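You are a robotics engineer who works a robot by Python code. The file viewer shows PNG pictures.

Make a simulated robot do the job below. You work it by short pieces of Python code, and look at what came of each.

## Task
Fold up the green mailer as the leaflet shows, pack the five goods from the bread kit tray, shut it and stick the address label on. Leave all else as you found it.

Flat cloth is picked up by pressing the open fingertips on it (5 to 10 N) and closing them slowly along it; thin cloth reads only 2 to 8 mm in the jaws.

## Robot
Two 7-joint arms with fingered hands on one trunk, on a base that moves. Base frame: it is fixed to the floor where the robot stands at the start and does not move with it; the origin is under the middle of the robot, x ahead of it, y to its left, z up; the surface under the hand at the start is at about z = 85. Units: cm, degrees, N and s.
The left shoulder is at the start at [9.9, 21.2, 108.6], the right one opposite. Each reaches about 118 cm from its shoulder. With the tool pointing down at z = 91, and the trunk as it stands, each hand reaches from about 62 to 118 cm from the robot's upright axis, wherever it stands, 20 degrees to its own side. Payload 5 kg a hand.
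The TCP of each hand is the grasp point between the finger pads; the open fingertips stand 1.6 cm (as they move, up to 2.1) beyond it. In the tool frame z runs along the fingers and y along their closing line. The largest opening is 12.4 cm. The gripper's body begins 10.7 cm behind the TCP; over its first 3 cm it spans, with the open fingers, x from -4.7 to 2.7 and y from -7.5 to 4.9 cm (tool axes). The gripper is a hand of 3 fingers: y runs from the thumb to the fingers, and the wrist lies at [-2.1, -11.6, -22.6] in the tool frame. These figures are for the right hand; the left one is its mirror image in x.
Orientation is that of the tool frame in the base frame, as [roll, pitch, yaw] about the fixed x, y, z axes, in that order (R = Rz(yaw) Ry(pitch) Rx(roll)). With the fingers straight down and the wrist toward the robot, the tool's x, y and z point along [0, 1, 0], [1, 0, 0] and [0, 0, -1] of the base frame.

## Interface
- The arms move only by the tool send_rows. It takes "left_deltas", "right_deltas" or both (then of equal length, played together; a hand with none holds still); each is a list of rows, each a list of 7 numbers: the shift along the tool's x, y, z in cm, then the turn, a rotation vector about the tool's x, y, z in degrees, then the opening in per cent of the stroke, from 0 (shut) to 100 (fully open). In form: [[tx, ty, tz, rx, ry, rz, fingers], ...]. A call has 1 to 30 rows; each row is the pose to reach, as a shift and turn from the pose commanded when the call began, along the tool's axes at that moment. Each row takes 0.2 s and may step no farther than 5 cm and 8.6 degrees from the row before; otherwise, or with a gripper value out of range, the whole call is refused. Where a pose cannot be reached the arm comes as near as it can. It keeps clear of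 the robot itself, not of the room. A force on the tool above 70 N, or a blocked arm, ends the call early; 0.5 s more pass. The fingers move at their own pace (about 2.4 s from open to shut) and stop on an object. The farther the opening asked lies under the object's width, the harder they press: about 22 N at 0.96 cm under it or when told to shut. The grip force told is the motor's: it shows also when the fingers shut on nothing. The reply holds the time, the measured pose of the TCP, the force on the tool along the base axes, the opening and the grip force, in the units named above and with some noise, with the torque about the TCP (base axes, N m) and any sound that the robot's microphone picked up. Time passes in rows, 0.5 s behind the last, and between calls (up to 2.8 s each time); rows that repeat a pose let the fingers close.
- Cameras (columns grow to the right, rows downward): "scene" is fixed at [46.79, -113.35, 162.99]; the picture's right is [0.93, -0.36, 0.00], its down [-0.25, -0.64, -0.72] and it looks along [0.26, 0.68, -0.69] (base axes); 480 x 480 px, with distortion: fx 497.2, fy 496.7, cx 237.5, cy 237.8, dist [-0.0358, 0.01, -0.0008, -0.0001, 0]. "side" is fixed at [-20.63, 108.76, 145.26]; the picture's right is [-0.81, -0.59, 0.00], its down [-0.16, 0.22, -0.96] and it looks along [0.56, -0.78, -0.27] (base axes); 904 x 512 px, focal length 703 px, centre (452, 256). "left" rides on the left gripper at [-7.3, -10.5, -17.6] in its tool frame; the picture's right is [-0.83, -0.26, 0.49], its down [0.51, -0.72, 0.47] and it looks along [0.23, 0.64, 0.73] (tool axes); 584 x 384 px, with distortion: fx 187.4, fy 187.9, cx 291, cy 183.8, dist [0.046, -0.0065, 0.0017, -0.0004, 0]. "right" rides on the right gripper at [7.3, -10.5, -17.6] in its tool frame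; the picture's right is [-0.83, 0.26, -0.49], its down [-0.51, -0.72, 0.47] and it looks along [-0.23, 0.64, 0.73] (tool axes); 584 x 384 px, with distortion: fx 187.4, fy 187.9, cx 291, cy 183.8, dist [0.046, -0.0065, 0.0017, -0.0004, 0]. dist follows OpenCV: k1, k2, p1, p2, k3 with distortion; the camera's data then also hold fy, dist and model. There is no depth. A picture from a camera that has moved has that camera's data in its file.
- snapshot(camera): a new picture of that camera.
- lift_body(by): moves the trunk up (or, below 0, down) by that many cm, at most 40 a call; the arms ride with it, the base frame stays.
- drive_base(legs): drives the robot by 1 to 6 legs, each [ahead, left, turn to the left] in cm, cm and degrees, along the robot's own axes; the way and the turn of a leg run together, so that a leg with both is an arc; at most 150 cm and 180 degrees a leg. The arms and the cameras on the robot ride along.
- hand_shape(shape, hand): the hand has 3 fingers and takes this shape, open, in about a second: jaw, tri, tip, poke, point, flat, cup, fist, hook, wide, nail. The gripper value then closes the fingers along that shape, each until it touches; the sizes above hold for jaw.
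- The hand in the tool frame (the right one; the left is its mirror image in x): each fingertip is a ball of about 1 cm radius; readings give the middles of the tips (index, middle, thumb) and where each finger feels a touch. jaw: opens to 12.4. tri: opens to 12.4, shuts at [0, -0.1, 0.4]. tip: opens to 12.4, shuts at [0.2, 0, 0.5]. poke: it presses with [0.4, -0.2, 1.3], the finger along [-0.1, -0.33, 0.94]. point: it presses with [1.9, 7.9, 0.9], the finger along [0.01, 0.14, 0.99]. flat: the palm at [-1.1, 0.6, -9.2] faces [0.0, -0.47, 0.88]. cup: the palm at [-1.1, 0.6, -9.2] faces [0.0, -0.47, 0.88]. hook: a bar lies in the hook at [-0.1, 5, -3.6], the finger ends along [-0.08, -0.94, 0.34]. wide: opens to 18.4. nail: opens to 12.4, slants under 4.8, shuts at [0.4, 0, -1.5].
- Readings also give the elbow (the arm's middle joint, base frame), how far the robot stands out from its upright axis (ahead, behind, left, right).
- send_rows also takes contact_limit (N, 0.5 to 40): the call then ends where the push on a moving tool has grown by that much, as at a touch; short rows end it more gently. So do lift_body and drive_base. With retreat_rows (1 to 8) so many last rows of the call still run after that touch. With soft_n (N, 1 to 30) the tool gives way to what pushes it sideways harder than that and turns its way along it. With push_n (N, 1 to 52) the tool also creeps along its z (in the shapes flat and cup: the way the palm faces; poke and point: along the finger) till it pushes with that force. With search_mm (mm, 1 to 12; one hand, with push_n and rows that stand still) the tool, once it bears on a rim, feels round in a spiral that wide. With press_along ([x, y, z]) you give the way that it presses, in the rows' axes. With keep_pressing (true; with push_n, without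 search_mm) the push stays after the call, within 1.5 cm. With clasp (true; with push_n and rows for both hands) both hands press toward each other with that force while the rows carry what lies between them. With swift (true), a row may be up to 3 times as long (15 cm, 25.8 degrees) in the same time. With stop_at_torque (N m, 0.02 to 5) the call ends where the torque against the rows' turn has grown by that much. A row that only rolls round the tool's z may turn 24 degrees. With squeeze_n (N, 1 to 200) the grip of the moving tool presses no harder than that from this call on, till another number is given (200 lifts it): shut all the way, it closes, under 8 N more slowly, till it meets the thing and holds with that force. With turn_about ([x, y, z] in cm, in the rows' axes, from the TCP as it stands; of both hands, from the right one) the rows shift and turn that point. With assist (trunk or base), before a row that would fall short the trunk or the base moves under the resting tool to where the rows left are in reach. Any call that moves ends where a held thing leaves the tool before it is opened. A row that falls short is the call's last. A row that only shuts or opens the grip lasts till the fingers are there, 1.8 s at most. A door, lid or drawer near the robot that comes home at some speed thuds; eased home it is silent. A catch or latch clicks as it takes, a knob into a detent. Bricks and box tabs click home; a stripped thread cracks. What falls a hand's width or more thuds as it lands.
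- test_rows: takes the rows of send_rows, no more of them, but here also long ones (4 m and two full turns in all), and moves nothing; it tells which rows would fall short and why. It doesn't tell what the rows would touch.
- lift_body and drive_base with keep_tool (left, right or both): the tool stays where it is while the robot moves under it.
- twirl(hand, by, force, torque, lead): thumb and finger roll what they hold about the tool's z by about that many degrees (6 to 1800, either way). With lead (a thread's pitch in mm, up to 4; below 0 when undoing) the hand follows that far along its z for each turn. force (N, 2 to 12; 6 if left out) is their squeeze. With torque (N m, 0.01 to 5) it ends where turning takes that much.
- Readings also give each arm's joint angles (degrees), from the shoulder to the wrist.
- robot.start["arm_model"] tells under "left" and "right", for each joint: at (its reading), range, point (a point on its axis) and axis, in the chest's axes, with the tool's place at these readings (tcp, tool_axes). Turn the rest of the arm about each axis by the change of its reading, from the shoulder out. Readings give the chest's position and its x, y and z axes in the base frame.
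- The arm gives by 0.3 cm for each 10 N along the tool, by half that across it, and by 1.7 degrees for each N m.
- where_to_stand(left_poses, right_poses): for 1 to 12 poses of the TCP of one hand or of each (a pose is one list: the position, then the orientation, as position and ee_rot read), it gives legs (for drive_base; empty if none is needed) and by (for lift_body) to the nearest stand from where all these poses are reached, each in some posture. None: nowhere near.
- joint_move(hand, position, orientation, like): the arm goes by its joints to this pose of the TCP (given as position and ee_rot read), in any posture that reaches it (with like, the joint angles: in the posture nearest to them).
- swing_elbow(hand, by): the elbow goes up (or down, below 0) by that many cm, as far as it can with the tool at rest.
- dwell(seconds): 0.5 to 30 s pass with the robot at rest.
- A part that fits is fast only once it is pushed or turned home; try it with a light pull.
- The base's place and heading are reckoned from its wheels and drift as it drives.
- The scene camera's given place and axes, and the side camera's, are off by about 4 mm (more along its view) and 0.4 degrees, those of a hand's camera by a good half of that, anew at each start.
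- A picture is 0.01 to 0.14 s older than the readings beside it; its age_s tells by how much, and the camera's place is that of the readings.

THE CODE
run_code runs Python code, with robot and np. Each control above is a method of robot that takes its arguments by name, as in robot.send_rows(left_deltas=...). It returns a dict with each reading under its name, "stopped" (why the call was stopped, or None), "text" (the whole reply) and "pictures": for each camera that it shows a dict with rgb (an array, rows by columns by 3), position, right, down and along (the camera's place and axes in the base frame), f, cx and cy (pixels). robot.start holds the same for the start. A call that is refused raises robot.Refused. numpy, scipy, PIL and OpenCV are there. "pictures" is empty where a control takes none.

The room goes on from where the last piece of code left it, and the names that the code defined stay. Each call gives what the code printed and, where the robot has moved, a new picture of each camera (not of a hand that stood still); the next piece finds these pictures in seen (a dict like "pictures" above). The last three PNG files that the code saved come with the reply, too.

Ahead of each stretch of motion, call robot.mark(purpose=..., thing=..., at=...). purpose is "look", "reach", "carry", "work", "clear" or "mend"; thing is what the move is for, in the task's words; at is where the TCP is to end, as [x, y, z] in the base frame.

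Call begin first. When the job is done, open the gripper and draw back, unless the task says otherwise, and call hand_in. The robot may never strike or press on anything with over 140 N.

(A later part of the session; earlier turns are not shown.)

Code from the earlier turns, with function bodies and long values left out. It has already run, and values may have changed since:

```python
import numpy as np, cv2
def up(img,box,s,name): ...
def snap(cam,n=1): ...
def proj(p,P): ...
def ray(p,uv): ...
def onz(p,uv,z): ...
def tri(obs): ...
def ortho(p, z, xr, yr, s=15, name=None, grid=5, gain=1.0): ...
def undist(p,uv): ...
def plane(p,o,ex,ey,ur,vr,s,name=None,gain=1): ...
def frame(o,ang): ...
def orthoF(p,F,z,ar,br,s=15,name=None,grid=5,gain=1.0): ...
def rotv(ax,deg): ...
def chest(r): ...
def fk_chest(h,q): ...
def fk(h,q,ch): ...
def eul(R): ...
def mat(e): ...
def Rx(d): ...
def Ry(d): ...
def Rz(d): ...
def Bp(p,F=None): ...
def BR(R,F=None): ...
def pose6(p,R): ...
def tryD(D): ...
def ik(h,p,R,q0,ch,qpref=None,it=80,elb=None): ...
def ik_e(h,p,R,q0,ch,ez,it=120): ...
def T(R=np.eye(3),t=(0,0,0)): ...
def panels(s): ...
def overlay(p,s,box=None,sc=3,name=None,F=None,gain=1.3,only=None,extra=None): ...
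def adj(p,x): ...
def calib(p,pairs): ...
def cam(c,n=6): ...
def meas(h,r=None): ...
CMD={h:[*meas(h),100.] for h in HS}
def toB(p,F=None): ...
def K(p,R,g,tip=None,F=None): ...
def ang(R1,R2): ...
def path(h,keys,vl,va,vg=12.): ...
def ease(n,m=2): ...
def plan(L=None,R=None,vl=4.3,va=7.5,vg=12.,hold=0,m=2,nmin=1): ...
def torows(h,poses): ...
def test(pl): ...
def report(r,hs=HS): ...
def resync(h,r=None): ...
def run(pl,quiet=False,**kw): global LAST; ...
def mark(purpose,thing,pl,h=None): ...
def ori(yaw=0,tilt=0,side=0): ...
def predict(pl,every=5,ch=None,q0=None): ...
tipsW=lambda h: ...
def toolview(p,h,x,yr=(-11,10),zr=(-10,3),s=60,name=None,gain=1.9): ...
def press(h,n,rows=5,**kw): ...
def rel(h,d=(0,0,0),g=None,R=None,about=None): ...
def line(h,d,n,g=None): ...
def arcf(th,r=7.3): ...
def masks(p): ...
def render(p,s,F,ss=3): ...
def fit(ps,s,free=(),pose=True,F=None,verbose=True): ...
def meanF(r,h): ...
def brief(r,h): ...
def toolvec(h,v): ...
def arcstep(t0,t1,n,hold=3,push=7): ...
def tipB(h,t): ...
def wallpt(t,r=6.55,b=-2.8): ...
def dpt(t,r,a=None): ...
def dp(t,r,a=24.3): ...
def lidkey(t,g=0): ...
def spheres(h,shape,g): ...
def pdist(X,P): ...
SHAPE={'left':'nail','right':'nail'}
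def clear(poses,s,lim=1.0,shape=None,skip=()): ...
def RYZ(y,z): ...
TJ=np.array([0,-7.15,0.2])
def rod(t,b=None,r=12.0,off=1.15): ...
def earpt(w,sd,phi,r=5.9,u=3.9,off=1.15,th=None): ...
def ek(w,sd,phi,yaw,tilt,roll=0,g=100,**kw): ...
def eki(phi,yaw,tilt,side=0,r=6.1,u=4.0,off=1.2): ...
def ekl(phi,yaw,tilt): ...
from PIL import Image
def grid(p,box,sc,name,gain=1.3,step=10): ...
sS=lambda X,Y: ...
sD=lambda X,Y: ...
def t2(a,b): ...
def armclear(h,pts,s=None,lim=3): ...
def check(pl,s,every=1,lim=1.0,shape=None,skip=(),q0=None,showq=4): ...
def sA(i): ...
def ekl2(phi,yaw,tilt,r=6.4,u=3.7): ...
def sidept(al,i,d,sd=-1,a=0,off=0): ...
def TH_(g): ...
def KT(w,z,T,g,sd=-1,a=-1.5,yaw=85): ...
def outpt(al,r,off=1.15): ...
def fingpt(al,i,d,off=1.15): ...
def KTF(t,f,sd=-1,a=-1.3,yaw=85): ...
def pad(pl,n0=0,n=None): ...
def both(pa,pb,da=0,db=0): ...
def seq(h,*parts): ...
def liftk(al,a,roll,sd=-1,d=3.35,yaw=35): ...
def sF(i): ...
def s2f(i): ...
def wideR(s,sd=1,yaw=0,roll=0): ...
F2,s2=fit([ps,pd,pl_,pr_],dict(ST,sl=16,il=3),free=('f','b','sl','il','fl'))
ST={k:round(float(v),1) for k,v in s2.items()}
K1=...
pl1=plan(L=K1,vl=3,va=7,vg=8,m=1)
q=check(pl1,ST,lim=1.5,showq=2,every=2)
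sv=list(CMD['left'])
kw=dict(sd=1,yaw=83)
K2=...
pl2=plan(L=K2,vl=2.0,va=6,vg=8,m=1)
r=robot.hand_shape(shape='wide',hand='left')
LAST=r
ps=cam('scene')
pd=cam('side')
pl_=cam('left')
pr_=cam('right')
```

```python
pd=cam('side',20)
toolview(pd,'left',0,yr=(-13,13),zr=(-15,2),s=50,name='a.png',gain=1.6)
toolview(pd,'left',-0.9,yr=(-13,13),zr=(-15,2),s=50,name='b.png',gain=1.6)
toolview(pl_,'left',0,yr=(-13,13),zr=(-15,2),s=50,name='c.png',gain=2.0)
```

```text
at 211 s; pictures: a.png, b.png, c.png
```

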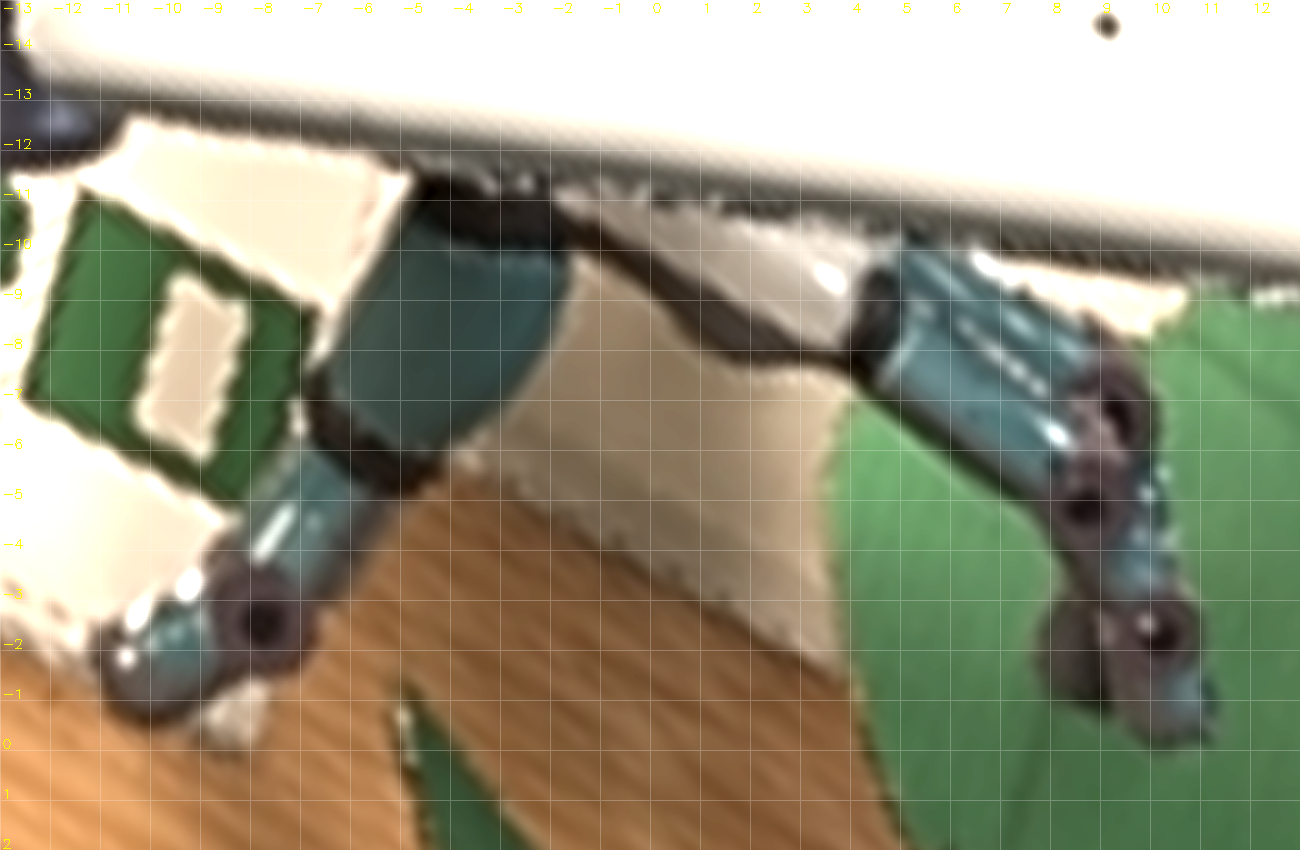

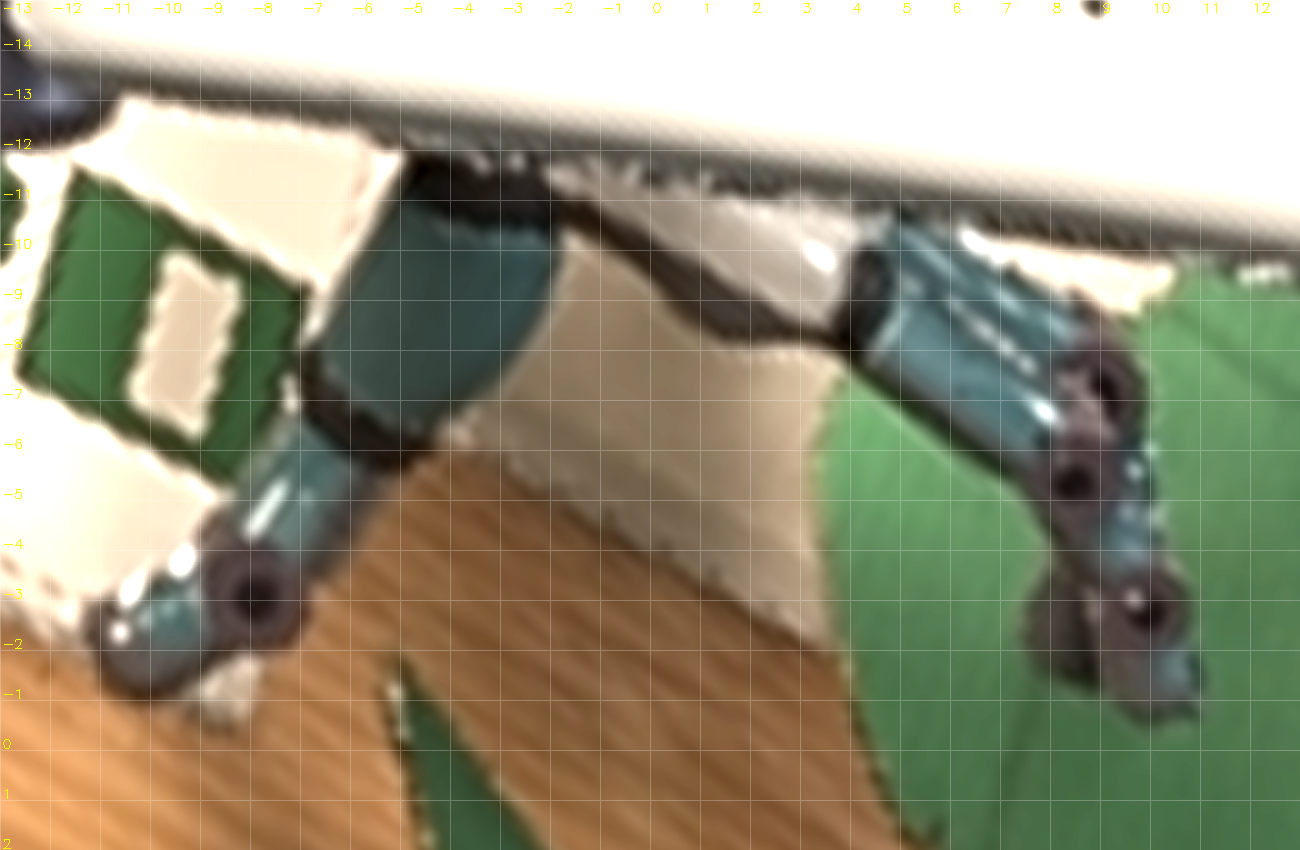

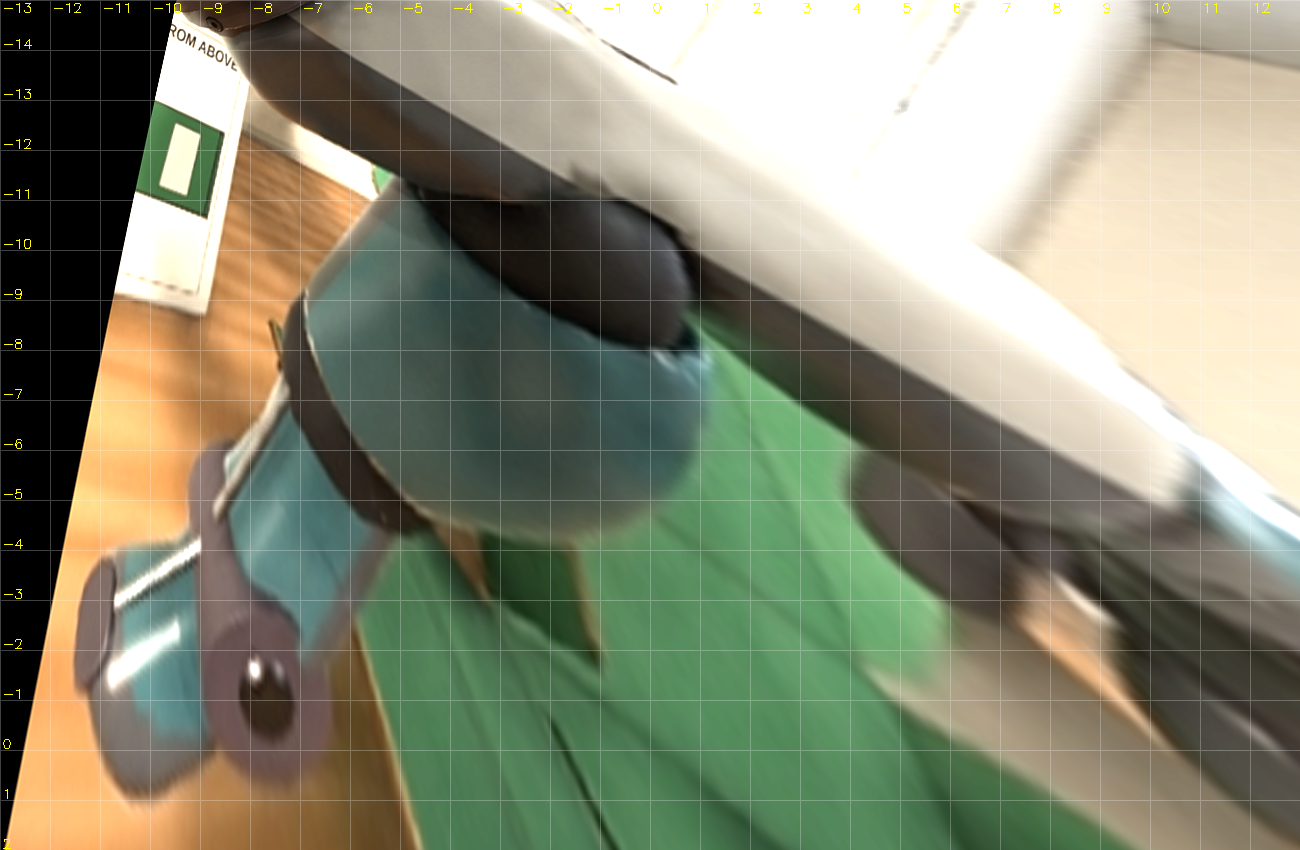

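```python
_sph=spheres if '_sph' not in globals() else _sph
def spheres(h,shape,g):
    if shape!='wide': return _sph(h,shape,g)
    if g<=67.4: return _sph(h,'jaw',g/.674)
    n,X,rr=_sph(h,'jaw',100); X=X.copy(); u=(g-67.4)/32.6
    for i,k in enumerate(n):
        if k.startswith(('idx','mid','th')):
            w=np.clip((X[i,2]+10)/10.4,0,1); X[i,1]+=np.sign(X[i,1])*3*u*w**2; X[i,2]-=2.2*u*w**2
    return n,X,rr
W=lambda k:(k[0],k[1],k[2]*.674)
resync('left'); kw=dict(sd=1,yaw=83)
K2=[KT(-18.2,3.6,36,100,a=-1.5,**kw),KT(-16.3,2.2,37,100,a=0,**kw),KT(-13.8,1.9,38,100,a=1,**kw),KT(-11.3,3.6,39,100,a=2,**kw),KT(*outpt(42,9.0),41,100,a=2.5,**kw),KT(*outpt(62,6.6),44,100,a=2.5,**kw),KT(*outpt(90,6.2),48,96,a=2.5,**kw),KT(*outpt(108,6.2),51,94,a=2.5,**kw),KT(*outpt(123,6.2),53,93,a=2.5,**kw)]
K2=[W(k) for k in K2]
pl2=plan(L=K2,vl=1.7,va=6,vg=5.5,m=1,hold=1)
def s2f(i):
    p,R,g=pl2['left'][i]; t=toB(p+R@TH_(min(100,g/.674))); w,z=12.2-t[1],t[2]-.15; al=np.degrees(np.arctan2(z,-w)+np.arcsin(1.15/np.hypot(w,z))); al=max(al,15.5) if w>-15 else 15.5
    e=90+np.degrees(np.arctan(np.tan(np.radians(al-90))/.6)) if al>45 else 0
    return dict(ST,sl=al,fl=max(64,e),bl=max(64,e))
check(pl2,s2f,lim=1.5,showq=4,every=2); print(clear({'right':tuple(CMD['right'])},dict(ST,sl=122,il=5),lim=3))
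```

```text
0  l[-3.  25.1  9.8] g97  q[-3, 61, 0, 103, 131, -63, -87] elb[-45.  60.  28.] | 
2  l[-2.8 25.1  9.7] g86  | 
4  l[-2.3 25.1  9.2] g75  q[-2, 60, -1, 102, 131, -64, -88] elb[-45.  59.  28.] | 
6  l[-0.5 24.6  7.7] g67  | 
8  l[ 1.1 22.   6.6] g67  q[7, 54, -8, 96, 128, -64, -88] elb[-42.  56.  24.] | l.th1/il:1.0 l.thtip/table:1.0
10  l[ 2.3 19.1  7.5] g67  | l.th1/il:-1.2
12  l[ 3.  16.5  9.4] g67  q[12, 52, -12, 99, 127, -61, -84] elb[-40.  54.  22.] | l.th2/il:-1.4
14  l[ 3.1 13.3 10.4] g67  | l.thtip/sl:0.2 l.thtip/tl:-0.0 l.th2/il:-0.7
16  l[ 3.1 10.1 11.2] g66  q[14, 47, -13, 101, 127, -58, -83] elb[-39.  51.  19.] | l.thtip/bl:-0.2 l.thtip/sl:-0.0 l.thtip/tl:0.4 l.th1/il:0.8
18  l[ 3.   6.8 11.8] g63  | l.thtip/sl:0.0 l.thtip/tl:0.4 l.thtip/il:1.0
20  l[ 3.   6.  11.5] g63  q[14, 41, -13, 100, 129, -58, -86] elb[-39.  48.  16.] | l.thtip/sl:0.0 l.thtip/tl:0.5 l.thtip/il:1.0 l.idxtip/r.palmtip:3.3
r.thtip/base:-0.7 r.idx3/il:2.7 r.thtip/table:-0.5
at 211 s; pictures: none, as the robot has not moved
```

```python
mark('work','left side wall of the mailer',pl2); r=run(pl2)
ps=cam('scene'); pd=cam('side'); pl_=cam('left'); pr_=cam('right')
F2,s2=fit([ps,pd,pl_,pr_],dict(ST,sl=118,il=4,fl=148,bl=148,f=50,b=45),free=('f','b','sl','il'))
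overlay(pr_,s2,(100,0,400,250),4,'b.png',gain=1.9,F=F2)
```

```text
t 215.4 stopped: None
left tcp [ 3.23  6.41 11.56] lag [0.27 0.4  0.03] 1.0 F [-0.5  7.1 -0.1] w 12.02 gf 0.1 elb [-39.  48.  16.] q [14, 42, -14, 100, 128, -58, -85]
   tips [[-0.82, 6.54, 0.64], [1.48, 6.77, 0.52], [0.09, -7.56, 0.07]] box [[2.98, 1.81, 16.32], [5.27, 2.04, 16.57], [2.75, 10.98, 5.56]]
right tcp [-1.91 -2.09  1.8 ] lag [0.08 0.04 0.84] 0.5 F [-3.8 -4.4 31.5] w 0.03 gf 12.6 elb [-39. -46.  13.] q [33, 28, -54, 117, 24, -63, 18]
   tips [[0.94, 0.78, 0.56], [-1.5, 0.52, 0.38], [-0.08, -0.26, 0.15]] box [[-1.8, -0.83, 1.36], [-0.55, -2.95, 1.5], [-2.05, -2.3, 1.61]]
   >> left_touch: [-, -, [-0.08, -7.25, 1.02]]
   >> right_still pressing with: 32
   >> right_touch: [-, -, [0.09, -0.39, 1.08]]
   >> left joints allow a turn about the tool's z of: [120.0, -60.0]
shift [-0.25  0.17] turn -0.23 {'f': np.float64(51.2), 'b': np.float64(42.9), 'sl': np.float64(119.0), 'il': np.float64(1.8)} cost 4948
at 215 s; pictures: scene, left, side, b.png
```

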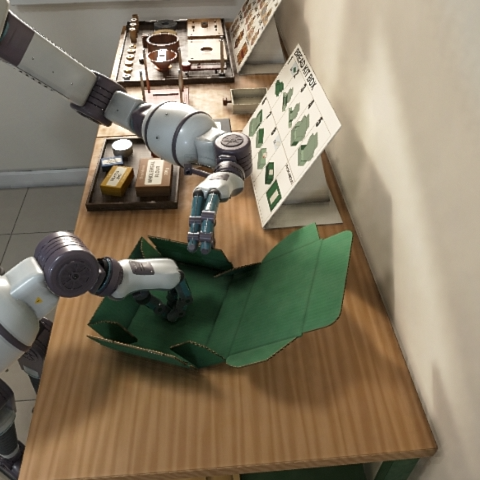

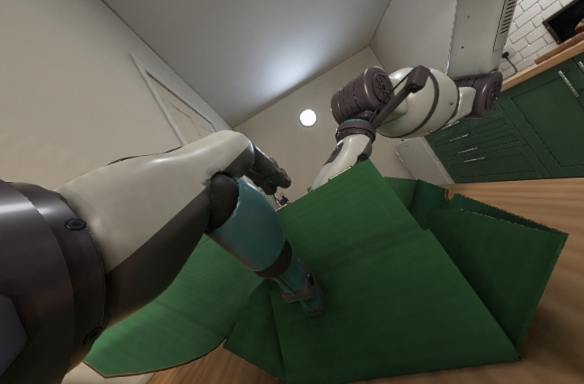

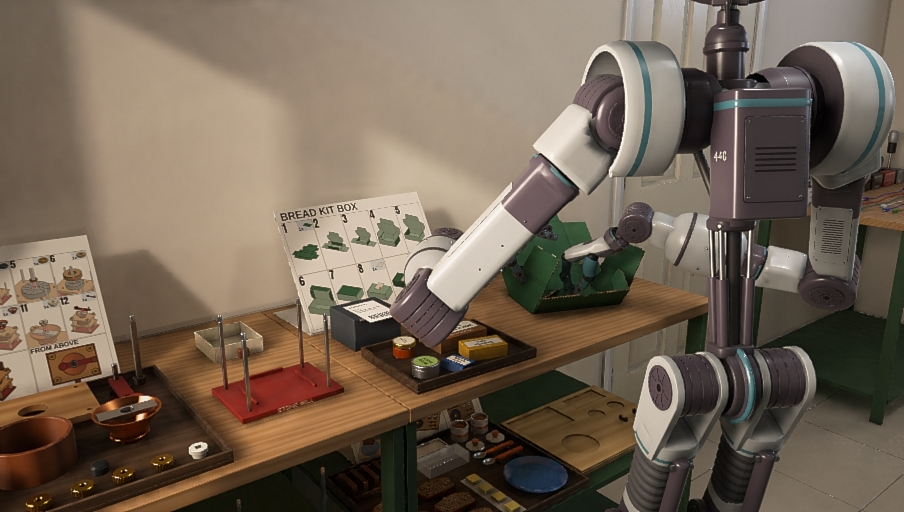

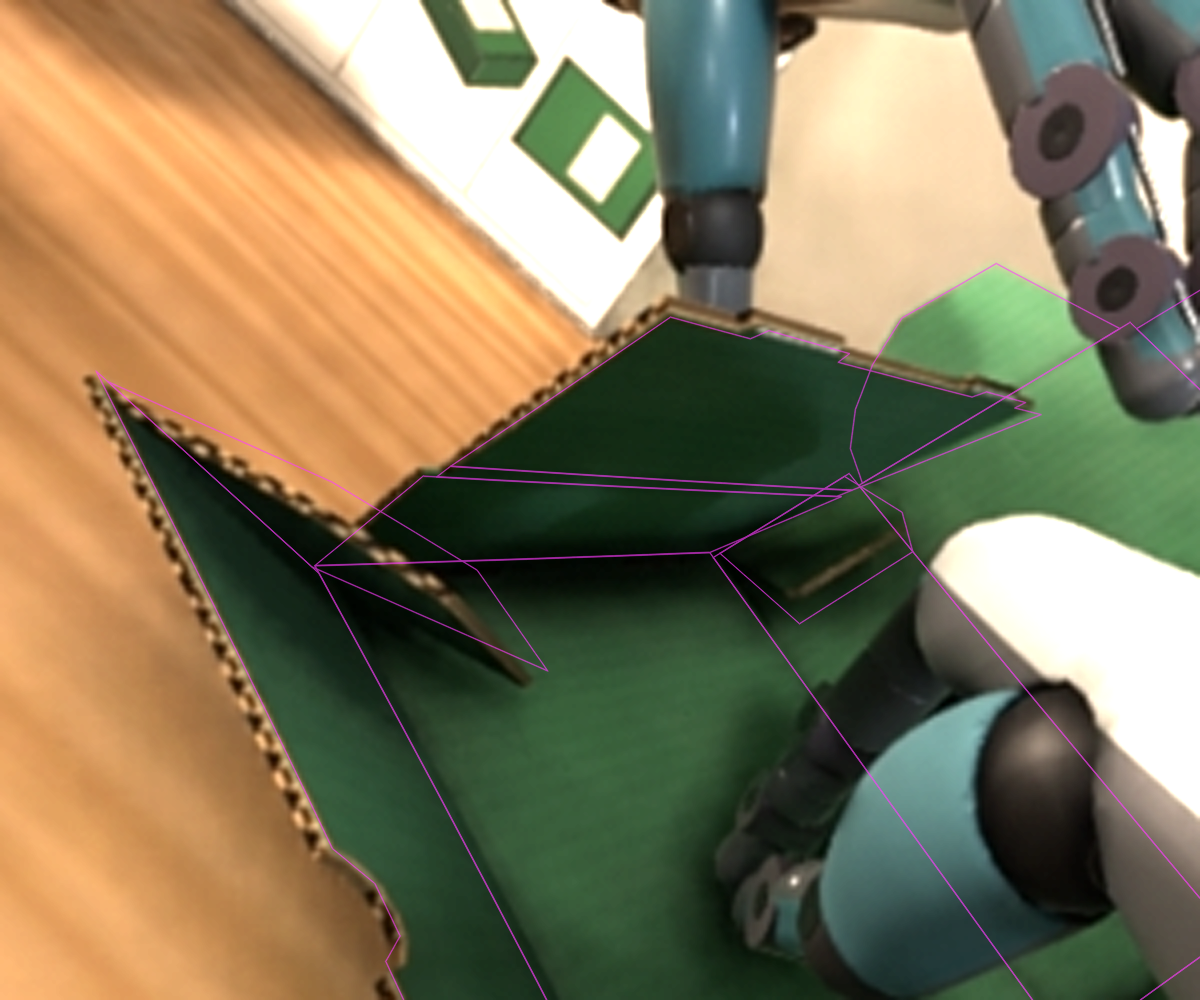

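```python
FB=F2; ST={k:round(float(v),1) for k,v in s2.items()}; ST.update(f=56,b=47,sl=60,fl=85,bl=85)
ch=chest(LAST); print('shoulder',toB(fk('left',LAST['left_joint angles'],ch)[2][1]).round(1),toB(fk('right',LAST['right_joint angles'],ch)[2][1]).round(1))
for n,k in {'hover':K((2.5,12,12.5),ori(-6,0),67),'land':K((2.9,12,9.3),ori(-6,-6),67),'mid':K((-1.5,12,9.3),ori(-6,0),67),'end':K((0,12,8.5),ori(-6,0),32)}.items():
    for ez in (20,30):
        q,ep,er,pts=ik_e('left',k[0],k[1],[10,50,-20,130,30,-70,10],ch,85+ez); print(n,ez,q.round(0).astype(int).tolist(),round(ep,1),round(er,1),'elb',toB(pts[3]).round(0),'wr',toB(pts[5]).round(0))
K3=[W(KT(*outpt(90,6.2),50,96,a=2.5,**kw)),W(KT(-6.5,5.5,45,100,a=1.5,**kw)),K((-5.5,21.5,8.5),ori(-68,28),67,tip=TJ),K((-10.5,19.5,12),ori(-40,8),67,tip=TJ),K((-6.5,13,13.5),ori(-8,-6),67,tip=TJ)]
pl3=plan(L=K3,vl=2.8,va=7,m=1)
check(pl3,lambda i:dict(ST,sl=max(60,110-22*i)),lim=1.5,showq=2);
```

```text
shoulder [-49.9  17.8  52.1] [-55.9 -24.2  52.1]
hover 20 [25, 46, -26, 131, 25, -88, 47] 0.0 0.0 elb [-33.  49.  20.] wr [-9. 15. 35.]
hover 30 [40, 59, -47, 131, 30, -81, 62] 0.0 0.0 elb [-29.  55.  30.] wr [-9. 15. 35.]
land 20 [27, 46, -29, 126, 29, -89, 46] 0.0 0.0 elb [-32.  49.  20.] wr [-6. 15. 33.]
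land 30 [43, 58, -51, 126, 35, -80, 60] 0.0 0.0 elb [-27.  54.  30.] wr [-6. 15. 33.]
mid 20 [19, 48, -28, 135, 21, -85, 50] 0.0 0.0 elb [-37.  51.  20.] wr [-13.  15.  32.]
mid 30 [36, 61, -50, 135, 24, -79, 66] 0.0 0.0 elb [-31.  56.  30.] wr [-13.  15.  32.]
end 20 [20, 48, -29, 132, 21, -84, 50] 0.0 0.0 elb [-36.  51.  20.] wr [-11.  15.  31.]
end 30 [37, 60, -51, 132, 25, -77, 66] 0.0 0.0 elb [-30.  55.  30.] wr [-11.  15.  31.]
0  l[ 3.2  7.2 11.7] g63  q[14, 42, -13, 100, 129, -59, -85] elb[-39.  48.  17.] | l.th1/bl:-0.0 l.thtip/sl:-0.1 l.thtip/tl:0.5 l.thtip/il:1.1
1  l[ 3.   9.8 11.8] g65  | l.thtip/bl:0.5 l.thtip/sl:0.5 l.thtip/tl:0.8 l.thtip/il:1.3
2  l[ 2.6 12.4 11.2] g67  q[12, 47, -11, 100, 129, -61, -85] elb[-40.  51.  19.] | l.thtip/sl:0.9 l.thtip/tl:0.9 l.thtip/il:1.1
3  l[ 1.4 14.4 10.8] g67  | 
4  l[-0.4 15.2 11.2] g67  q[4, 56, -8, 109, 124, -51, -78] elb[-43.  57.  25.] | 
5  l[-2.  15.6 11.6] g67  | 
6  l[-3.1 15.7 12. ] g67  q[-4, 68, -8, 121, 113, -33, -61] elb[-44.  61.  33.] | 
7  l[-3.7 15.7 12.3] g67  | 
8  l[-4.3 15.6 12.6] g67  q[2, 79, -20, 129, 80, -21, -18] elb[-41.  64.  42.] | 
9  l[-4.7 15.4 12.9] g67  | l.th1/il:1.4
10  l[-5.  15.3 13.1] g67  q[1, 74, -15, 135, 52, -38, 13] elb[-42.  63.  37.] | 
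11  l[-5.1 15.  13.2] g67  | 
12  l[-4.9 14.7 13.2] g67  q[7, 65, -16, 138, 43, -57, 26] elb[-41.  60.  31.] | 
13  l[-4.3 14.3 13.2] g67  | 
14  l[-3.2 13.7 13.2] g67  q[16, 57, -21, 137, 37, -75, 35] elb[-38.  56.  25.] | 
15  l[-1.9 13.1 13.1] g67  | 
16  l[-0.3 12.4 13. ] g67  q[25, 49, -26, 133, 33, -90, 44] elb[-33.  51.  21.] | 
17  l[ 0.6 12.  13. ] g67  q[27, 47, -26, 131, 32, -93, 46] elb[-32.  49.  21.] |
at 215 s; pictures: none, as the robot has not moved
```

```python
MID=np.array([1.55,7.15,.5])
K3=[W(KT(*outpt(90,6.2),49,96,a=2.5,**kw)),W(KT(-6.5,5.5,40,100,a=1.5,**kw)),K((-5.5,22,9.3),ori(-72,19),67,tip=TJ),K((-10.5,19.5,13),ori(-42,1),67,tip=TJ),K((9.3,12.3,11.6),ori(-6,-7),67,tip=MID)]
pl3=plan(L=K3,vl=2.8,va=7.5,m=1)
check(pl3,lambda i:dict(ST,sl=max(60,110-22*i)),lim=1.5,showq=3,every=3)
mark('reach','left ears of the mailer',pl3); r=run(pl3)
ps=cam('scene'); pd=cam('side'); pl_=cam('left',12); pr_=cam('right',12)
F2,s2=fit([ps,pd,pl_,pr_],ST,free=('f','b','sl','il','fl','bl','lid'))
overlay(pr_,s2,(100,0,400,200),4,'b.png',gain=1.9,F=F2); overlay(pl_,s2,(180,100,460,340),5,'a.png',gain=1.9,F=F2)
```

```text
0  l[ 3.2  7.2 11.7] g64  q[14, 43, -13, 100, 129, -59, -85] elb[-39.  48.  17.] | l.th1/bl:-0.1 l.thtip/sl:-0.0 l.thtip/tl:0.5 l.thtip/il:1.1
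3  l[ 1.3 14.1 10.4] g67  q[11, 54, -13, 105, 122, -56, -78] elb[-40.  55.  24.] | 
6  l[-3.6 15.6 12. ] g67  q[8, 73, -19, 123, 99, -37, -44] elb[-40.  62.  37.] | 
9  l[-5.  15.1 13.1] g67  q[14, 73, -24, 133, 62, -47, 5] elb[-39.  62.  37.] | l.th1/il:1.2
12  l[-4.3 14.  13.3] g67  q[20, 63, -25, 137, 45, -70, 31] elb[-37.  58.  30.] | 
15  l[ 1.  11.9 13.1] g67  q[30, 49, -30, 131, 35, -91, 47] elb[-31.  51.  23.] | 
16  l[ 2.1 11.5 13. ] g67  q[31, 47, -31, 129, 33, -93, 49] elb[-30.  49.  22.] | 
t 220.1 stopped: None
left tcp [ 2.46 11.59 12.8 ] lag [ 0.32  0.09 -0.17] 0.2 F [-0.1 -1.6  0. ] w 11.96 gf 0.1 elb [-30.  49.  22.] q [31, 48, -30, 128, 34, -93, 48]
   tips [[-0.77, 7.01, 0.36], [1.56, 7.06, 0.53], [-0.05, -7.22, 0.19]] box [[9.25, 10.08, 11.58], [9.53, 12.39, 11.4], [-4.69, 12.31, 13.5]]
right tcp [-1.65 -2.27  1.79] lag [0.08 0.04 0.83] 0.4 F [-2.5 -3.6 31.4] w 0.03 gf 11.4 elb [-39. -46.  13.] q [33, 28, -54, 117, 24, -62, 18]
   tips [[0.94, 0.78, 0.56], [-1.5, 0.52, 0.38], [-0.08, -0.26, 0.15]] box [[-1.54, -1.01, 1.35], [-0.29, -3.12, 1.49], [-1.79, -2.48, 1.6]]
   >> right_still pressing with: 32
   >> right_touch: [-, -, [0.13, -0.34, 1.14]]
   >> left joints allow a turn about the tool's z of: [230.0, -30.0]
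shift [ 0.04 -0.  ] turn 0.17 {'f': np.float64(57.0), 'b': np.float64(45.7), 'sl': np.float64(59.3), 'il': np.float64(-4.9), 'fl': np.float64(76.4), 'bl': np.float64(72.2), 'lid': np.float64(-0.8)} cost 1878
at 220 s; pictures: scene, left, side, b.png, a.png
```

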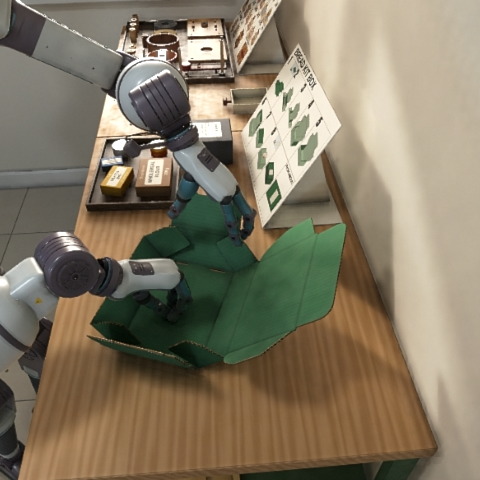

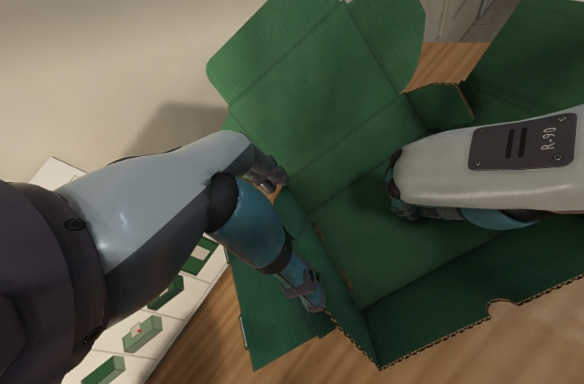

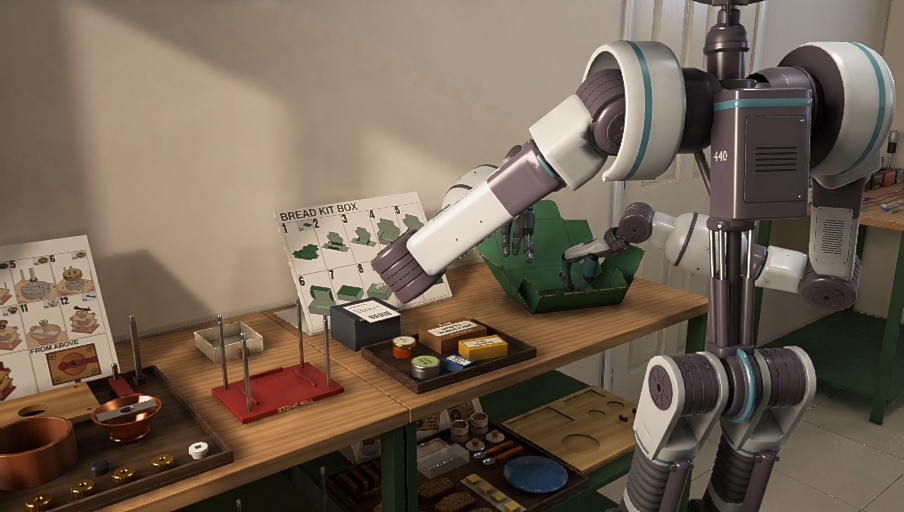

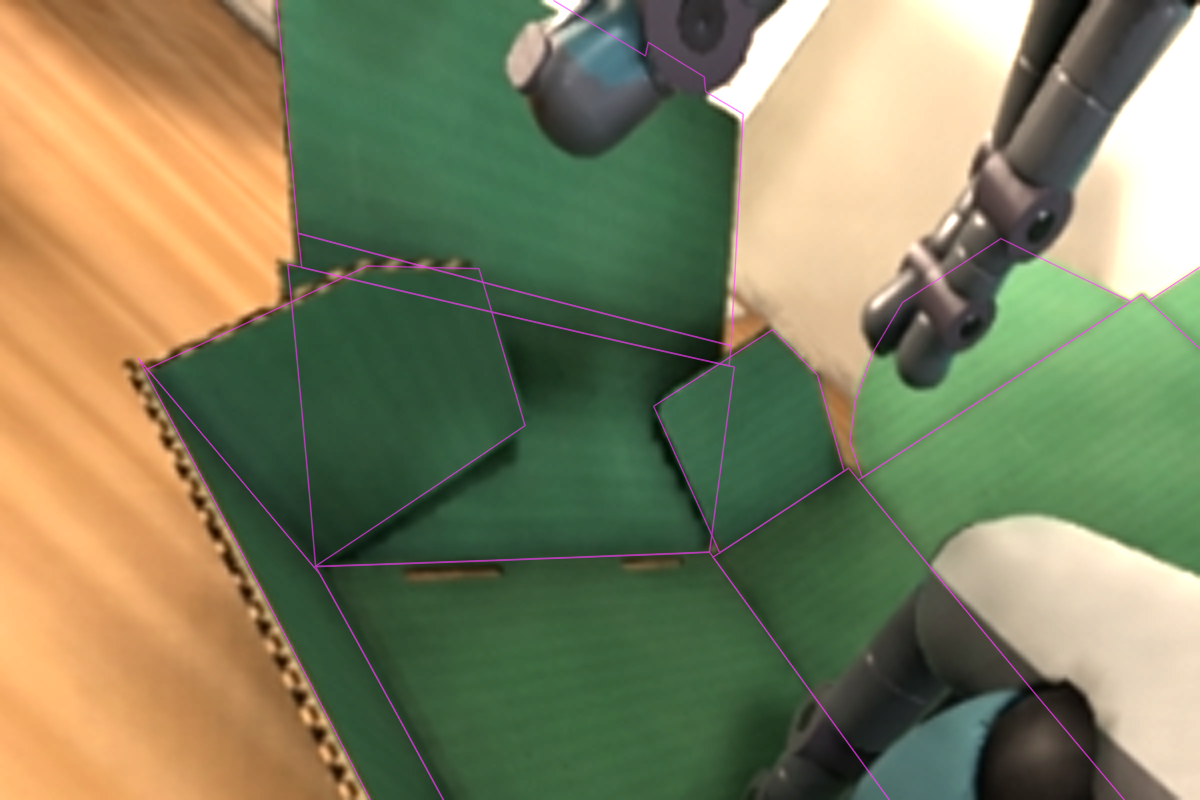

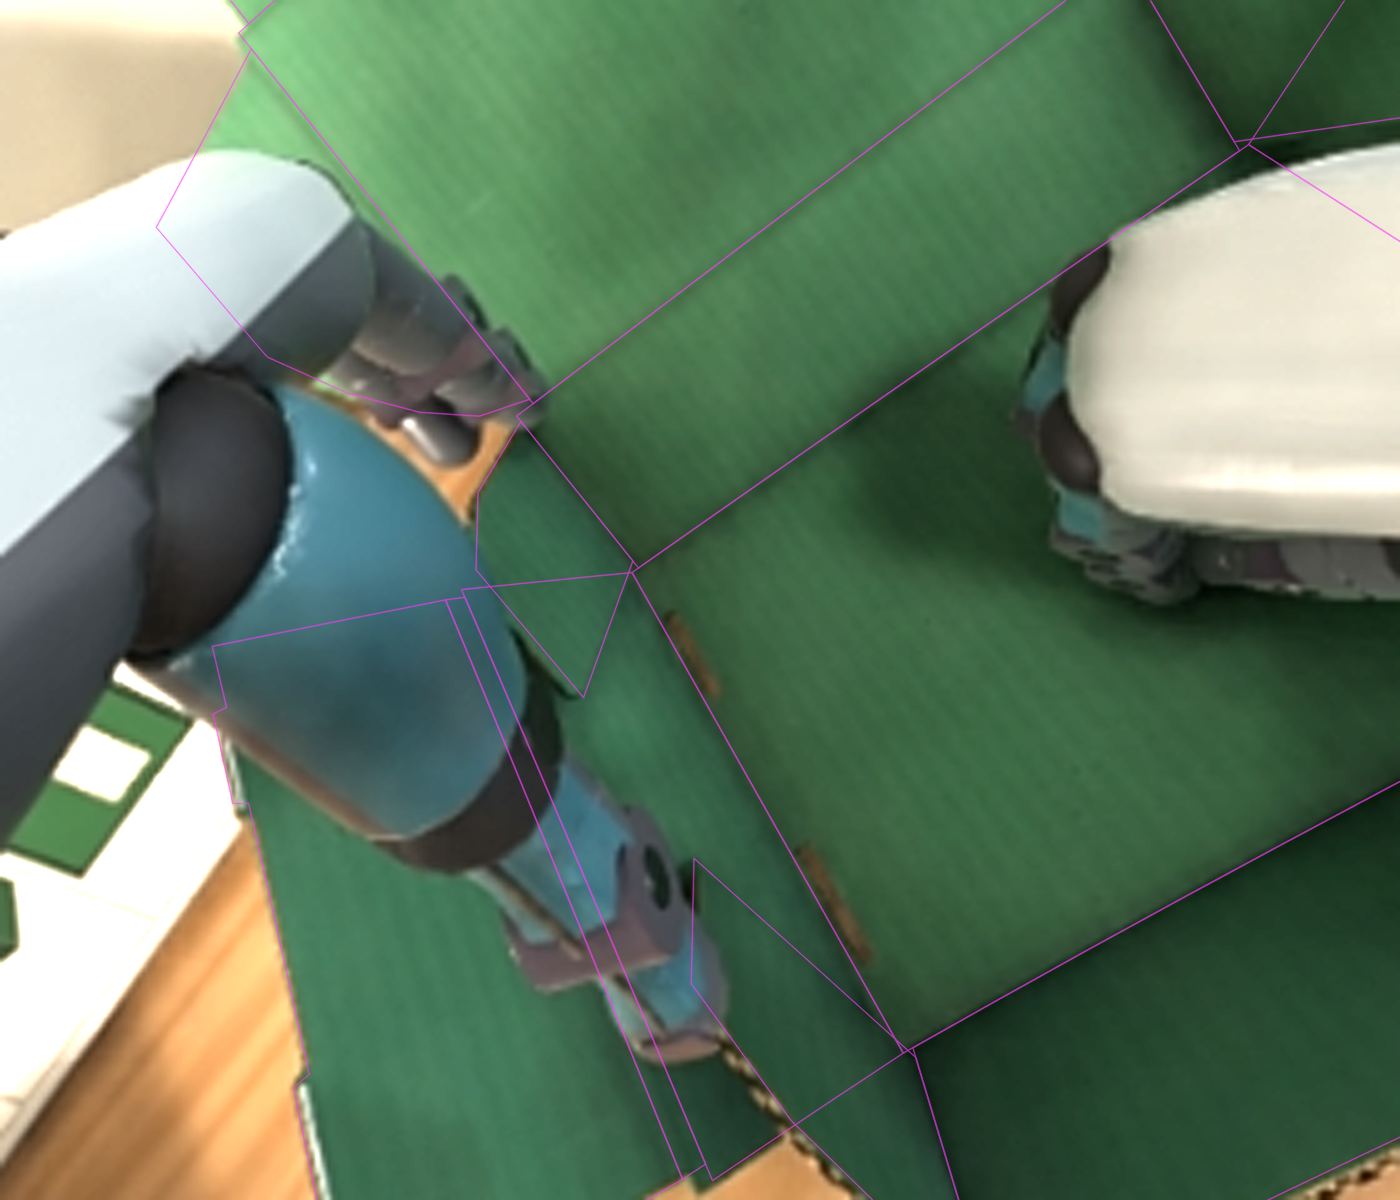

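```python
FB=F2; ST={k:round(float(v),1) for k,v in s2.items()}
pl_=cam('left',24); pr_=cam('right',24); ps=cam('scene',24)
def zoom(p,box,sc,gain=2.2,pts=None,gam=1.0):
    x0,y0,x1,y1=box
    im=cv2.resize(p['rgb'][y0:y1,x0:x1].astype(np.float32),None,fx=sc,fy=sc,interpolation=cv2.INTER_CUBIC)
    im=(np.clip(im*gain/255,0,1)**gam*255).astype(np.uint8)
    for X in (pts if pts is not None else []):
        uv=(proj(p,Bp(X))-[x0,y0]+0.5)*sc-0.5; cv2.circle(im,tuple(np.round(uv).astype(int)),2,(255,0,255),-1)
    return im
P=panels(ST); ep=[np.linspace(P[k][i],P[k][i+1],6) for k in ('bl','fl') for i in (1,2,3)]; ep=np.vstack(ep)
Image.fromarray(np.hstack([zoom(pl_,(255,170,315,250),11,3,ep),zoom(pl_,(300,290,370,370),11,3,ep)])).save('a.png')
Image.fromarray(zoom(pr_,(125,50,325,150),7,2.5,ep)).save('b.png')
Image.fromarray(zoom(ps,(135,210,265,280),11,2.5,ep)).save('c.png')
```

```text
at 220 s; pictures: a.png, b.png, c.png
```

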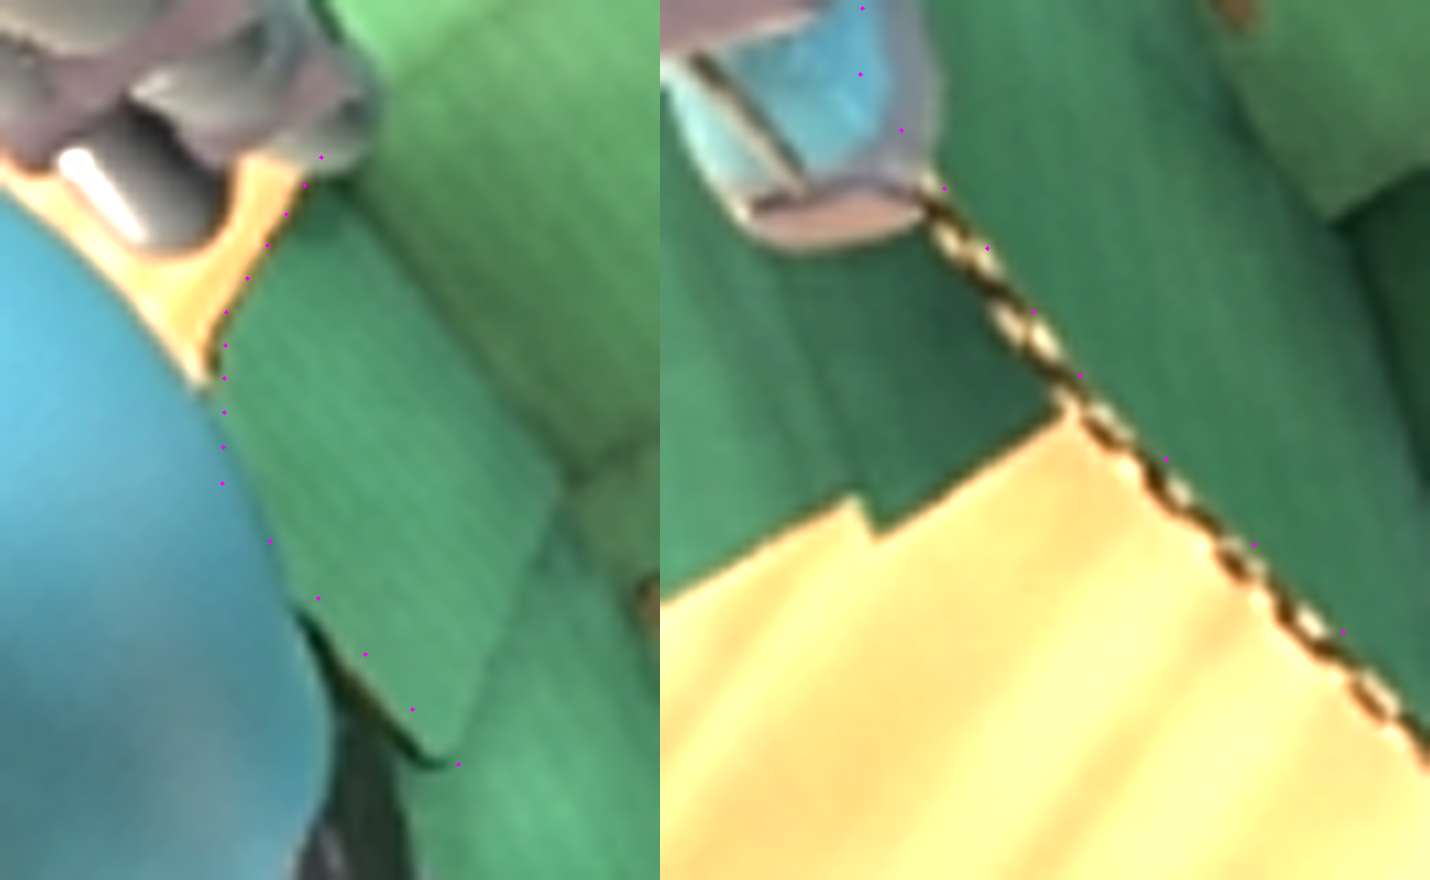

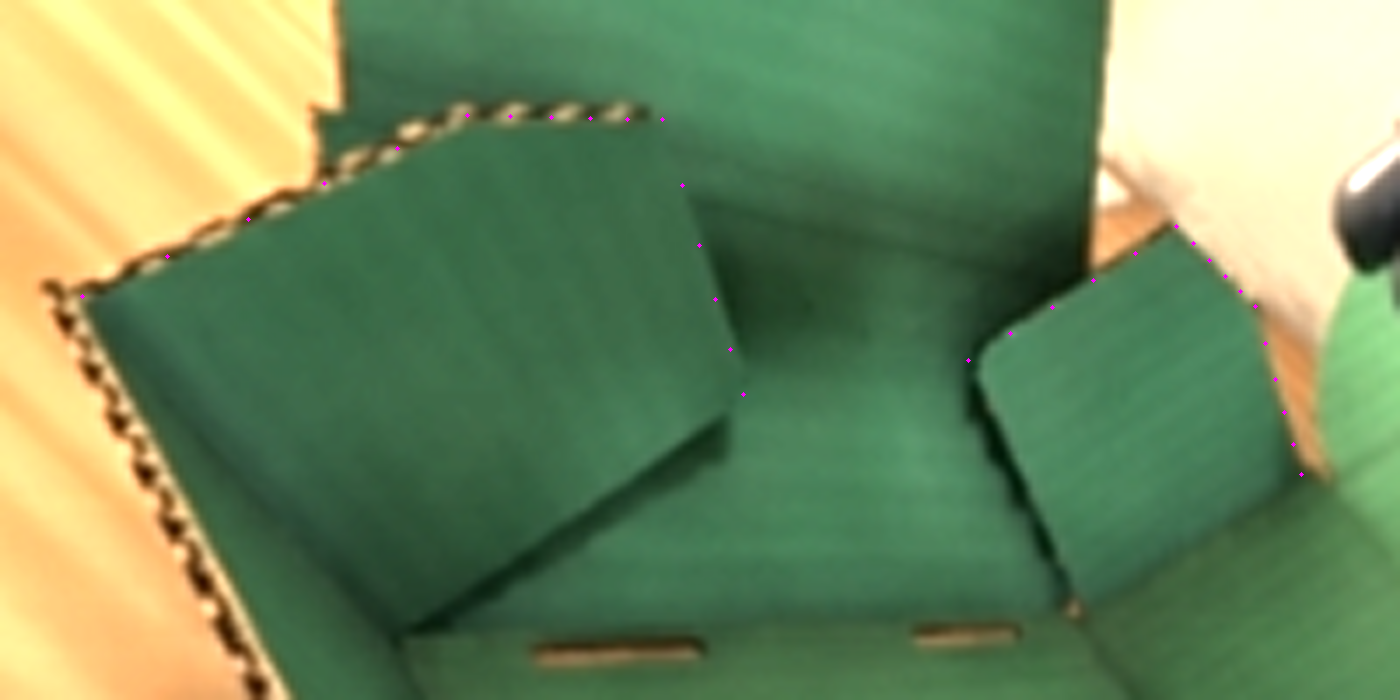

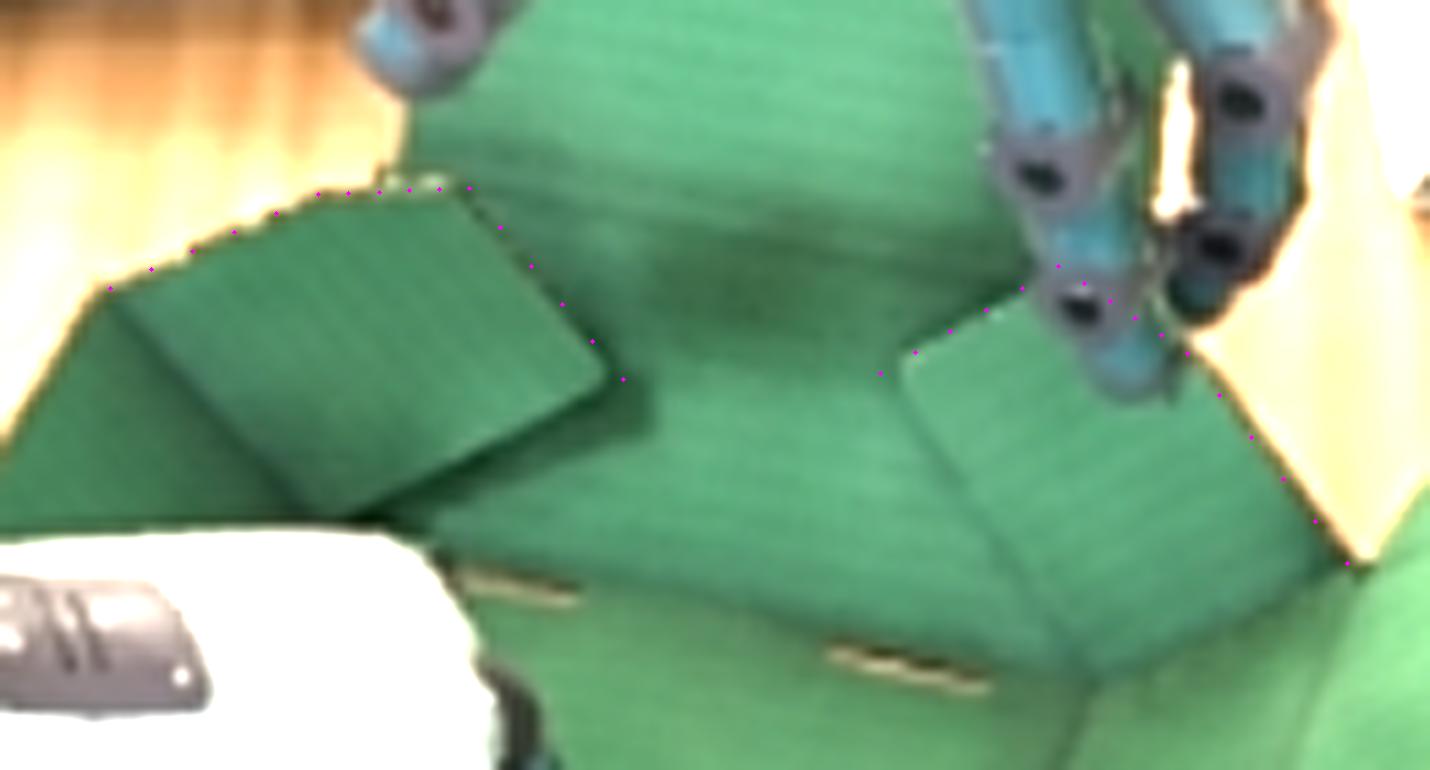

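```python
from scipy.optimize import least_squares
def earball(w,th,phi,r,R=.95,sd=1,out=.13):
    sg=1 if w=='b' else -1; p=np.radians(phi); u=7.0-.2*r/4.9+R
    v=np.array([sg*u,sd*(11.9+r*np.cos(p)+out*np.sin(p)),r*np.sin(p)-out*np.cos(p)])
    return np.array([sg*7.9,0,0.15])+Ry(-sg*th)@v
MIDg=lambda g:np.array([1.55,.98+6.12*g/67.4,.52]); THg=lambda g:np.array([-.03,-(1.05+6.17*g/67.4),.4-.2*g/67.4])
def K2pt(Pt,Pm):
    f=lambda x:ori(x[0],x[1])@(MIDg(x[2])-THg(x[2]))-(Pm-Pt); x=least_squares(f,[-6,0,50]).x
    return K(Pm,ori(x[0],x[1]),x[2],tip=MIDg(x[2])),x
resync('left'); b_=ST['b']
def kb(th,phi,r,dR,T=-7,yaw=-7): return K(earball('b',th,phi,r,R=.95+dR,out=.28),ori(yaw,T),67,tip=MIDg(67))
KS=[kb(b_,72,4.5,1.3),kb(b_,72,4.5,0),kb(b_+5,73,4.45,-.12),kb(b_+11,75,4.35,-.18),kb(63,78,4.25,-.2)]
for k in KS: print(toB(k[0]+k[1]@MIDg(67)).round(2),toB(k[0]+k[1]@THg(67)).round(2))
pl=plan(L=KS,vl=.7,m=1,hold=2)
mark('work','left ears of the mailer, to hold the walls upright',pl); r=run(pl)
def touches(h,r=None):
    r=r or LAST; p,R=meas(h,r); t=r.get(h+'_touch') or [None]*3
    for n,c,x in zip(('idx','mid','th'),r[h+'_fingertips'],t):
        if x: print(n,'ball',toB(p+R@c).round(2),'touch-ball',(FB['R'].T@R@(np.array(x)-c)).round(2))
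    print('meanF',meanF(r,h))
touches('left')
ps=cam('scene'); pd=cam('side'); pl_=cam('left',12); pr_=cam('right',12)
F2,s2=fit([ps,pd,pl_,pr_],dict(ST,b=62,bl=78),free=('f','b','sl','bl','lid'))
overlay(pr_,s2,(100,0,400,200),4,'b.png',gain=1.9,F=F2); overlay(pl_,s2,(180,100,460,384),4,'a.png',gain=2.2,F=F2)
```

```text
[11.23 13.56  9.57] [-2.96 13.71 11.62]
[10.32 13.56  8.64] [-3.87 13.71 10.69]
[ 9.51 13.47  8.71] [-4.67 13.62 10.76]
[ 8.62 13.3   8.76] [-5.57 13.45 10.82]
[ 7.69 13.06  8.76] [-6.5  13.21 10.81]
t 223.0 stopped: None
left tcp [ 0.73 12.35 10.14] lag [ 0.13 -0.02  0.  ] 0.5 F [0.5 0.4 2.9] w 12.04 gf 0.1 elb [-32.  51.  22.] q [26, 49, -30, 130, 31, -89, 49]
   tips [[-0.77, 7.01, 0.36], [1.53, 7.2, 0.36], [-0.05, -7.22, 0.19]] box [[7.52, 10.76, 8.99], [7.98, 13.02, 8.97], [-6.42, 13.15, 10.77]]
right tcp [-1.72 -2.34  1.86] lag [ 0.05 -0.02  0.9 ] 0.4 F [-3.3 -3.9 31.8] w 0.03 gf 11.6 elb [-39. -46.  13.] q [33, 28, -54, 117, 24, -62, 18]
   tips [[0.94, 0.78, 0.56], [-1.5, 0.52, 0.38], [-0.16, -0.22, 0.09]] box [[-1.61, -1.07, 1.42], [-0.36, -3.19, 1.56], [-1.79, -2.59, 1.74]]
   >> left_mean force: [0.73, -0.09, 3.35]
   >> left_touch: [-, [1.23, 7.54, 1.5], -]
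   >> right_mean force: [-4.41, -0.92, 30.73]
   >> right_still pressing with: 32
   >> right_touch: [-, -, [0.11, -0.36, 1.1]]
   >> left joints allow a turn about the tool's z of: [230.0, -40.0]
mid ball [ 7.98 13.02  8.97] touch-ball [ 0.17 -0.32 -1.17]
meanF [0.64 0.36 3.35]
shift [0.03 0.05] turn 0.08 {'f': np.float64(56.8), 'b': np.float64(63.3), 'sl': np.float64(58.6), 'bl': np.float64(78.9), 'lid': np.float64(-0.0)} cost 2365
at 223 s; pictures: scene, left, side, b.png, a.png
```

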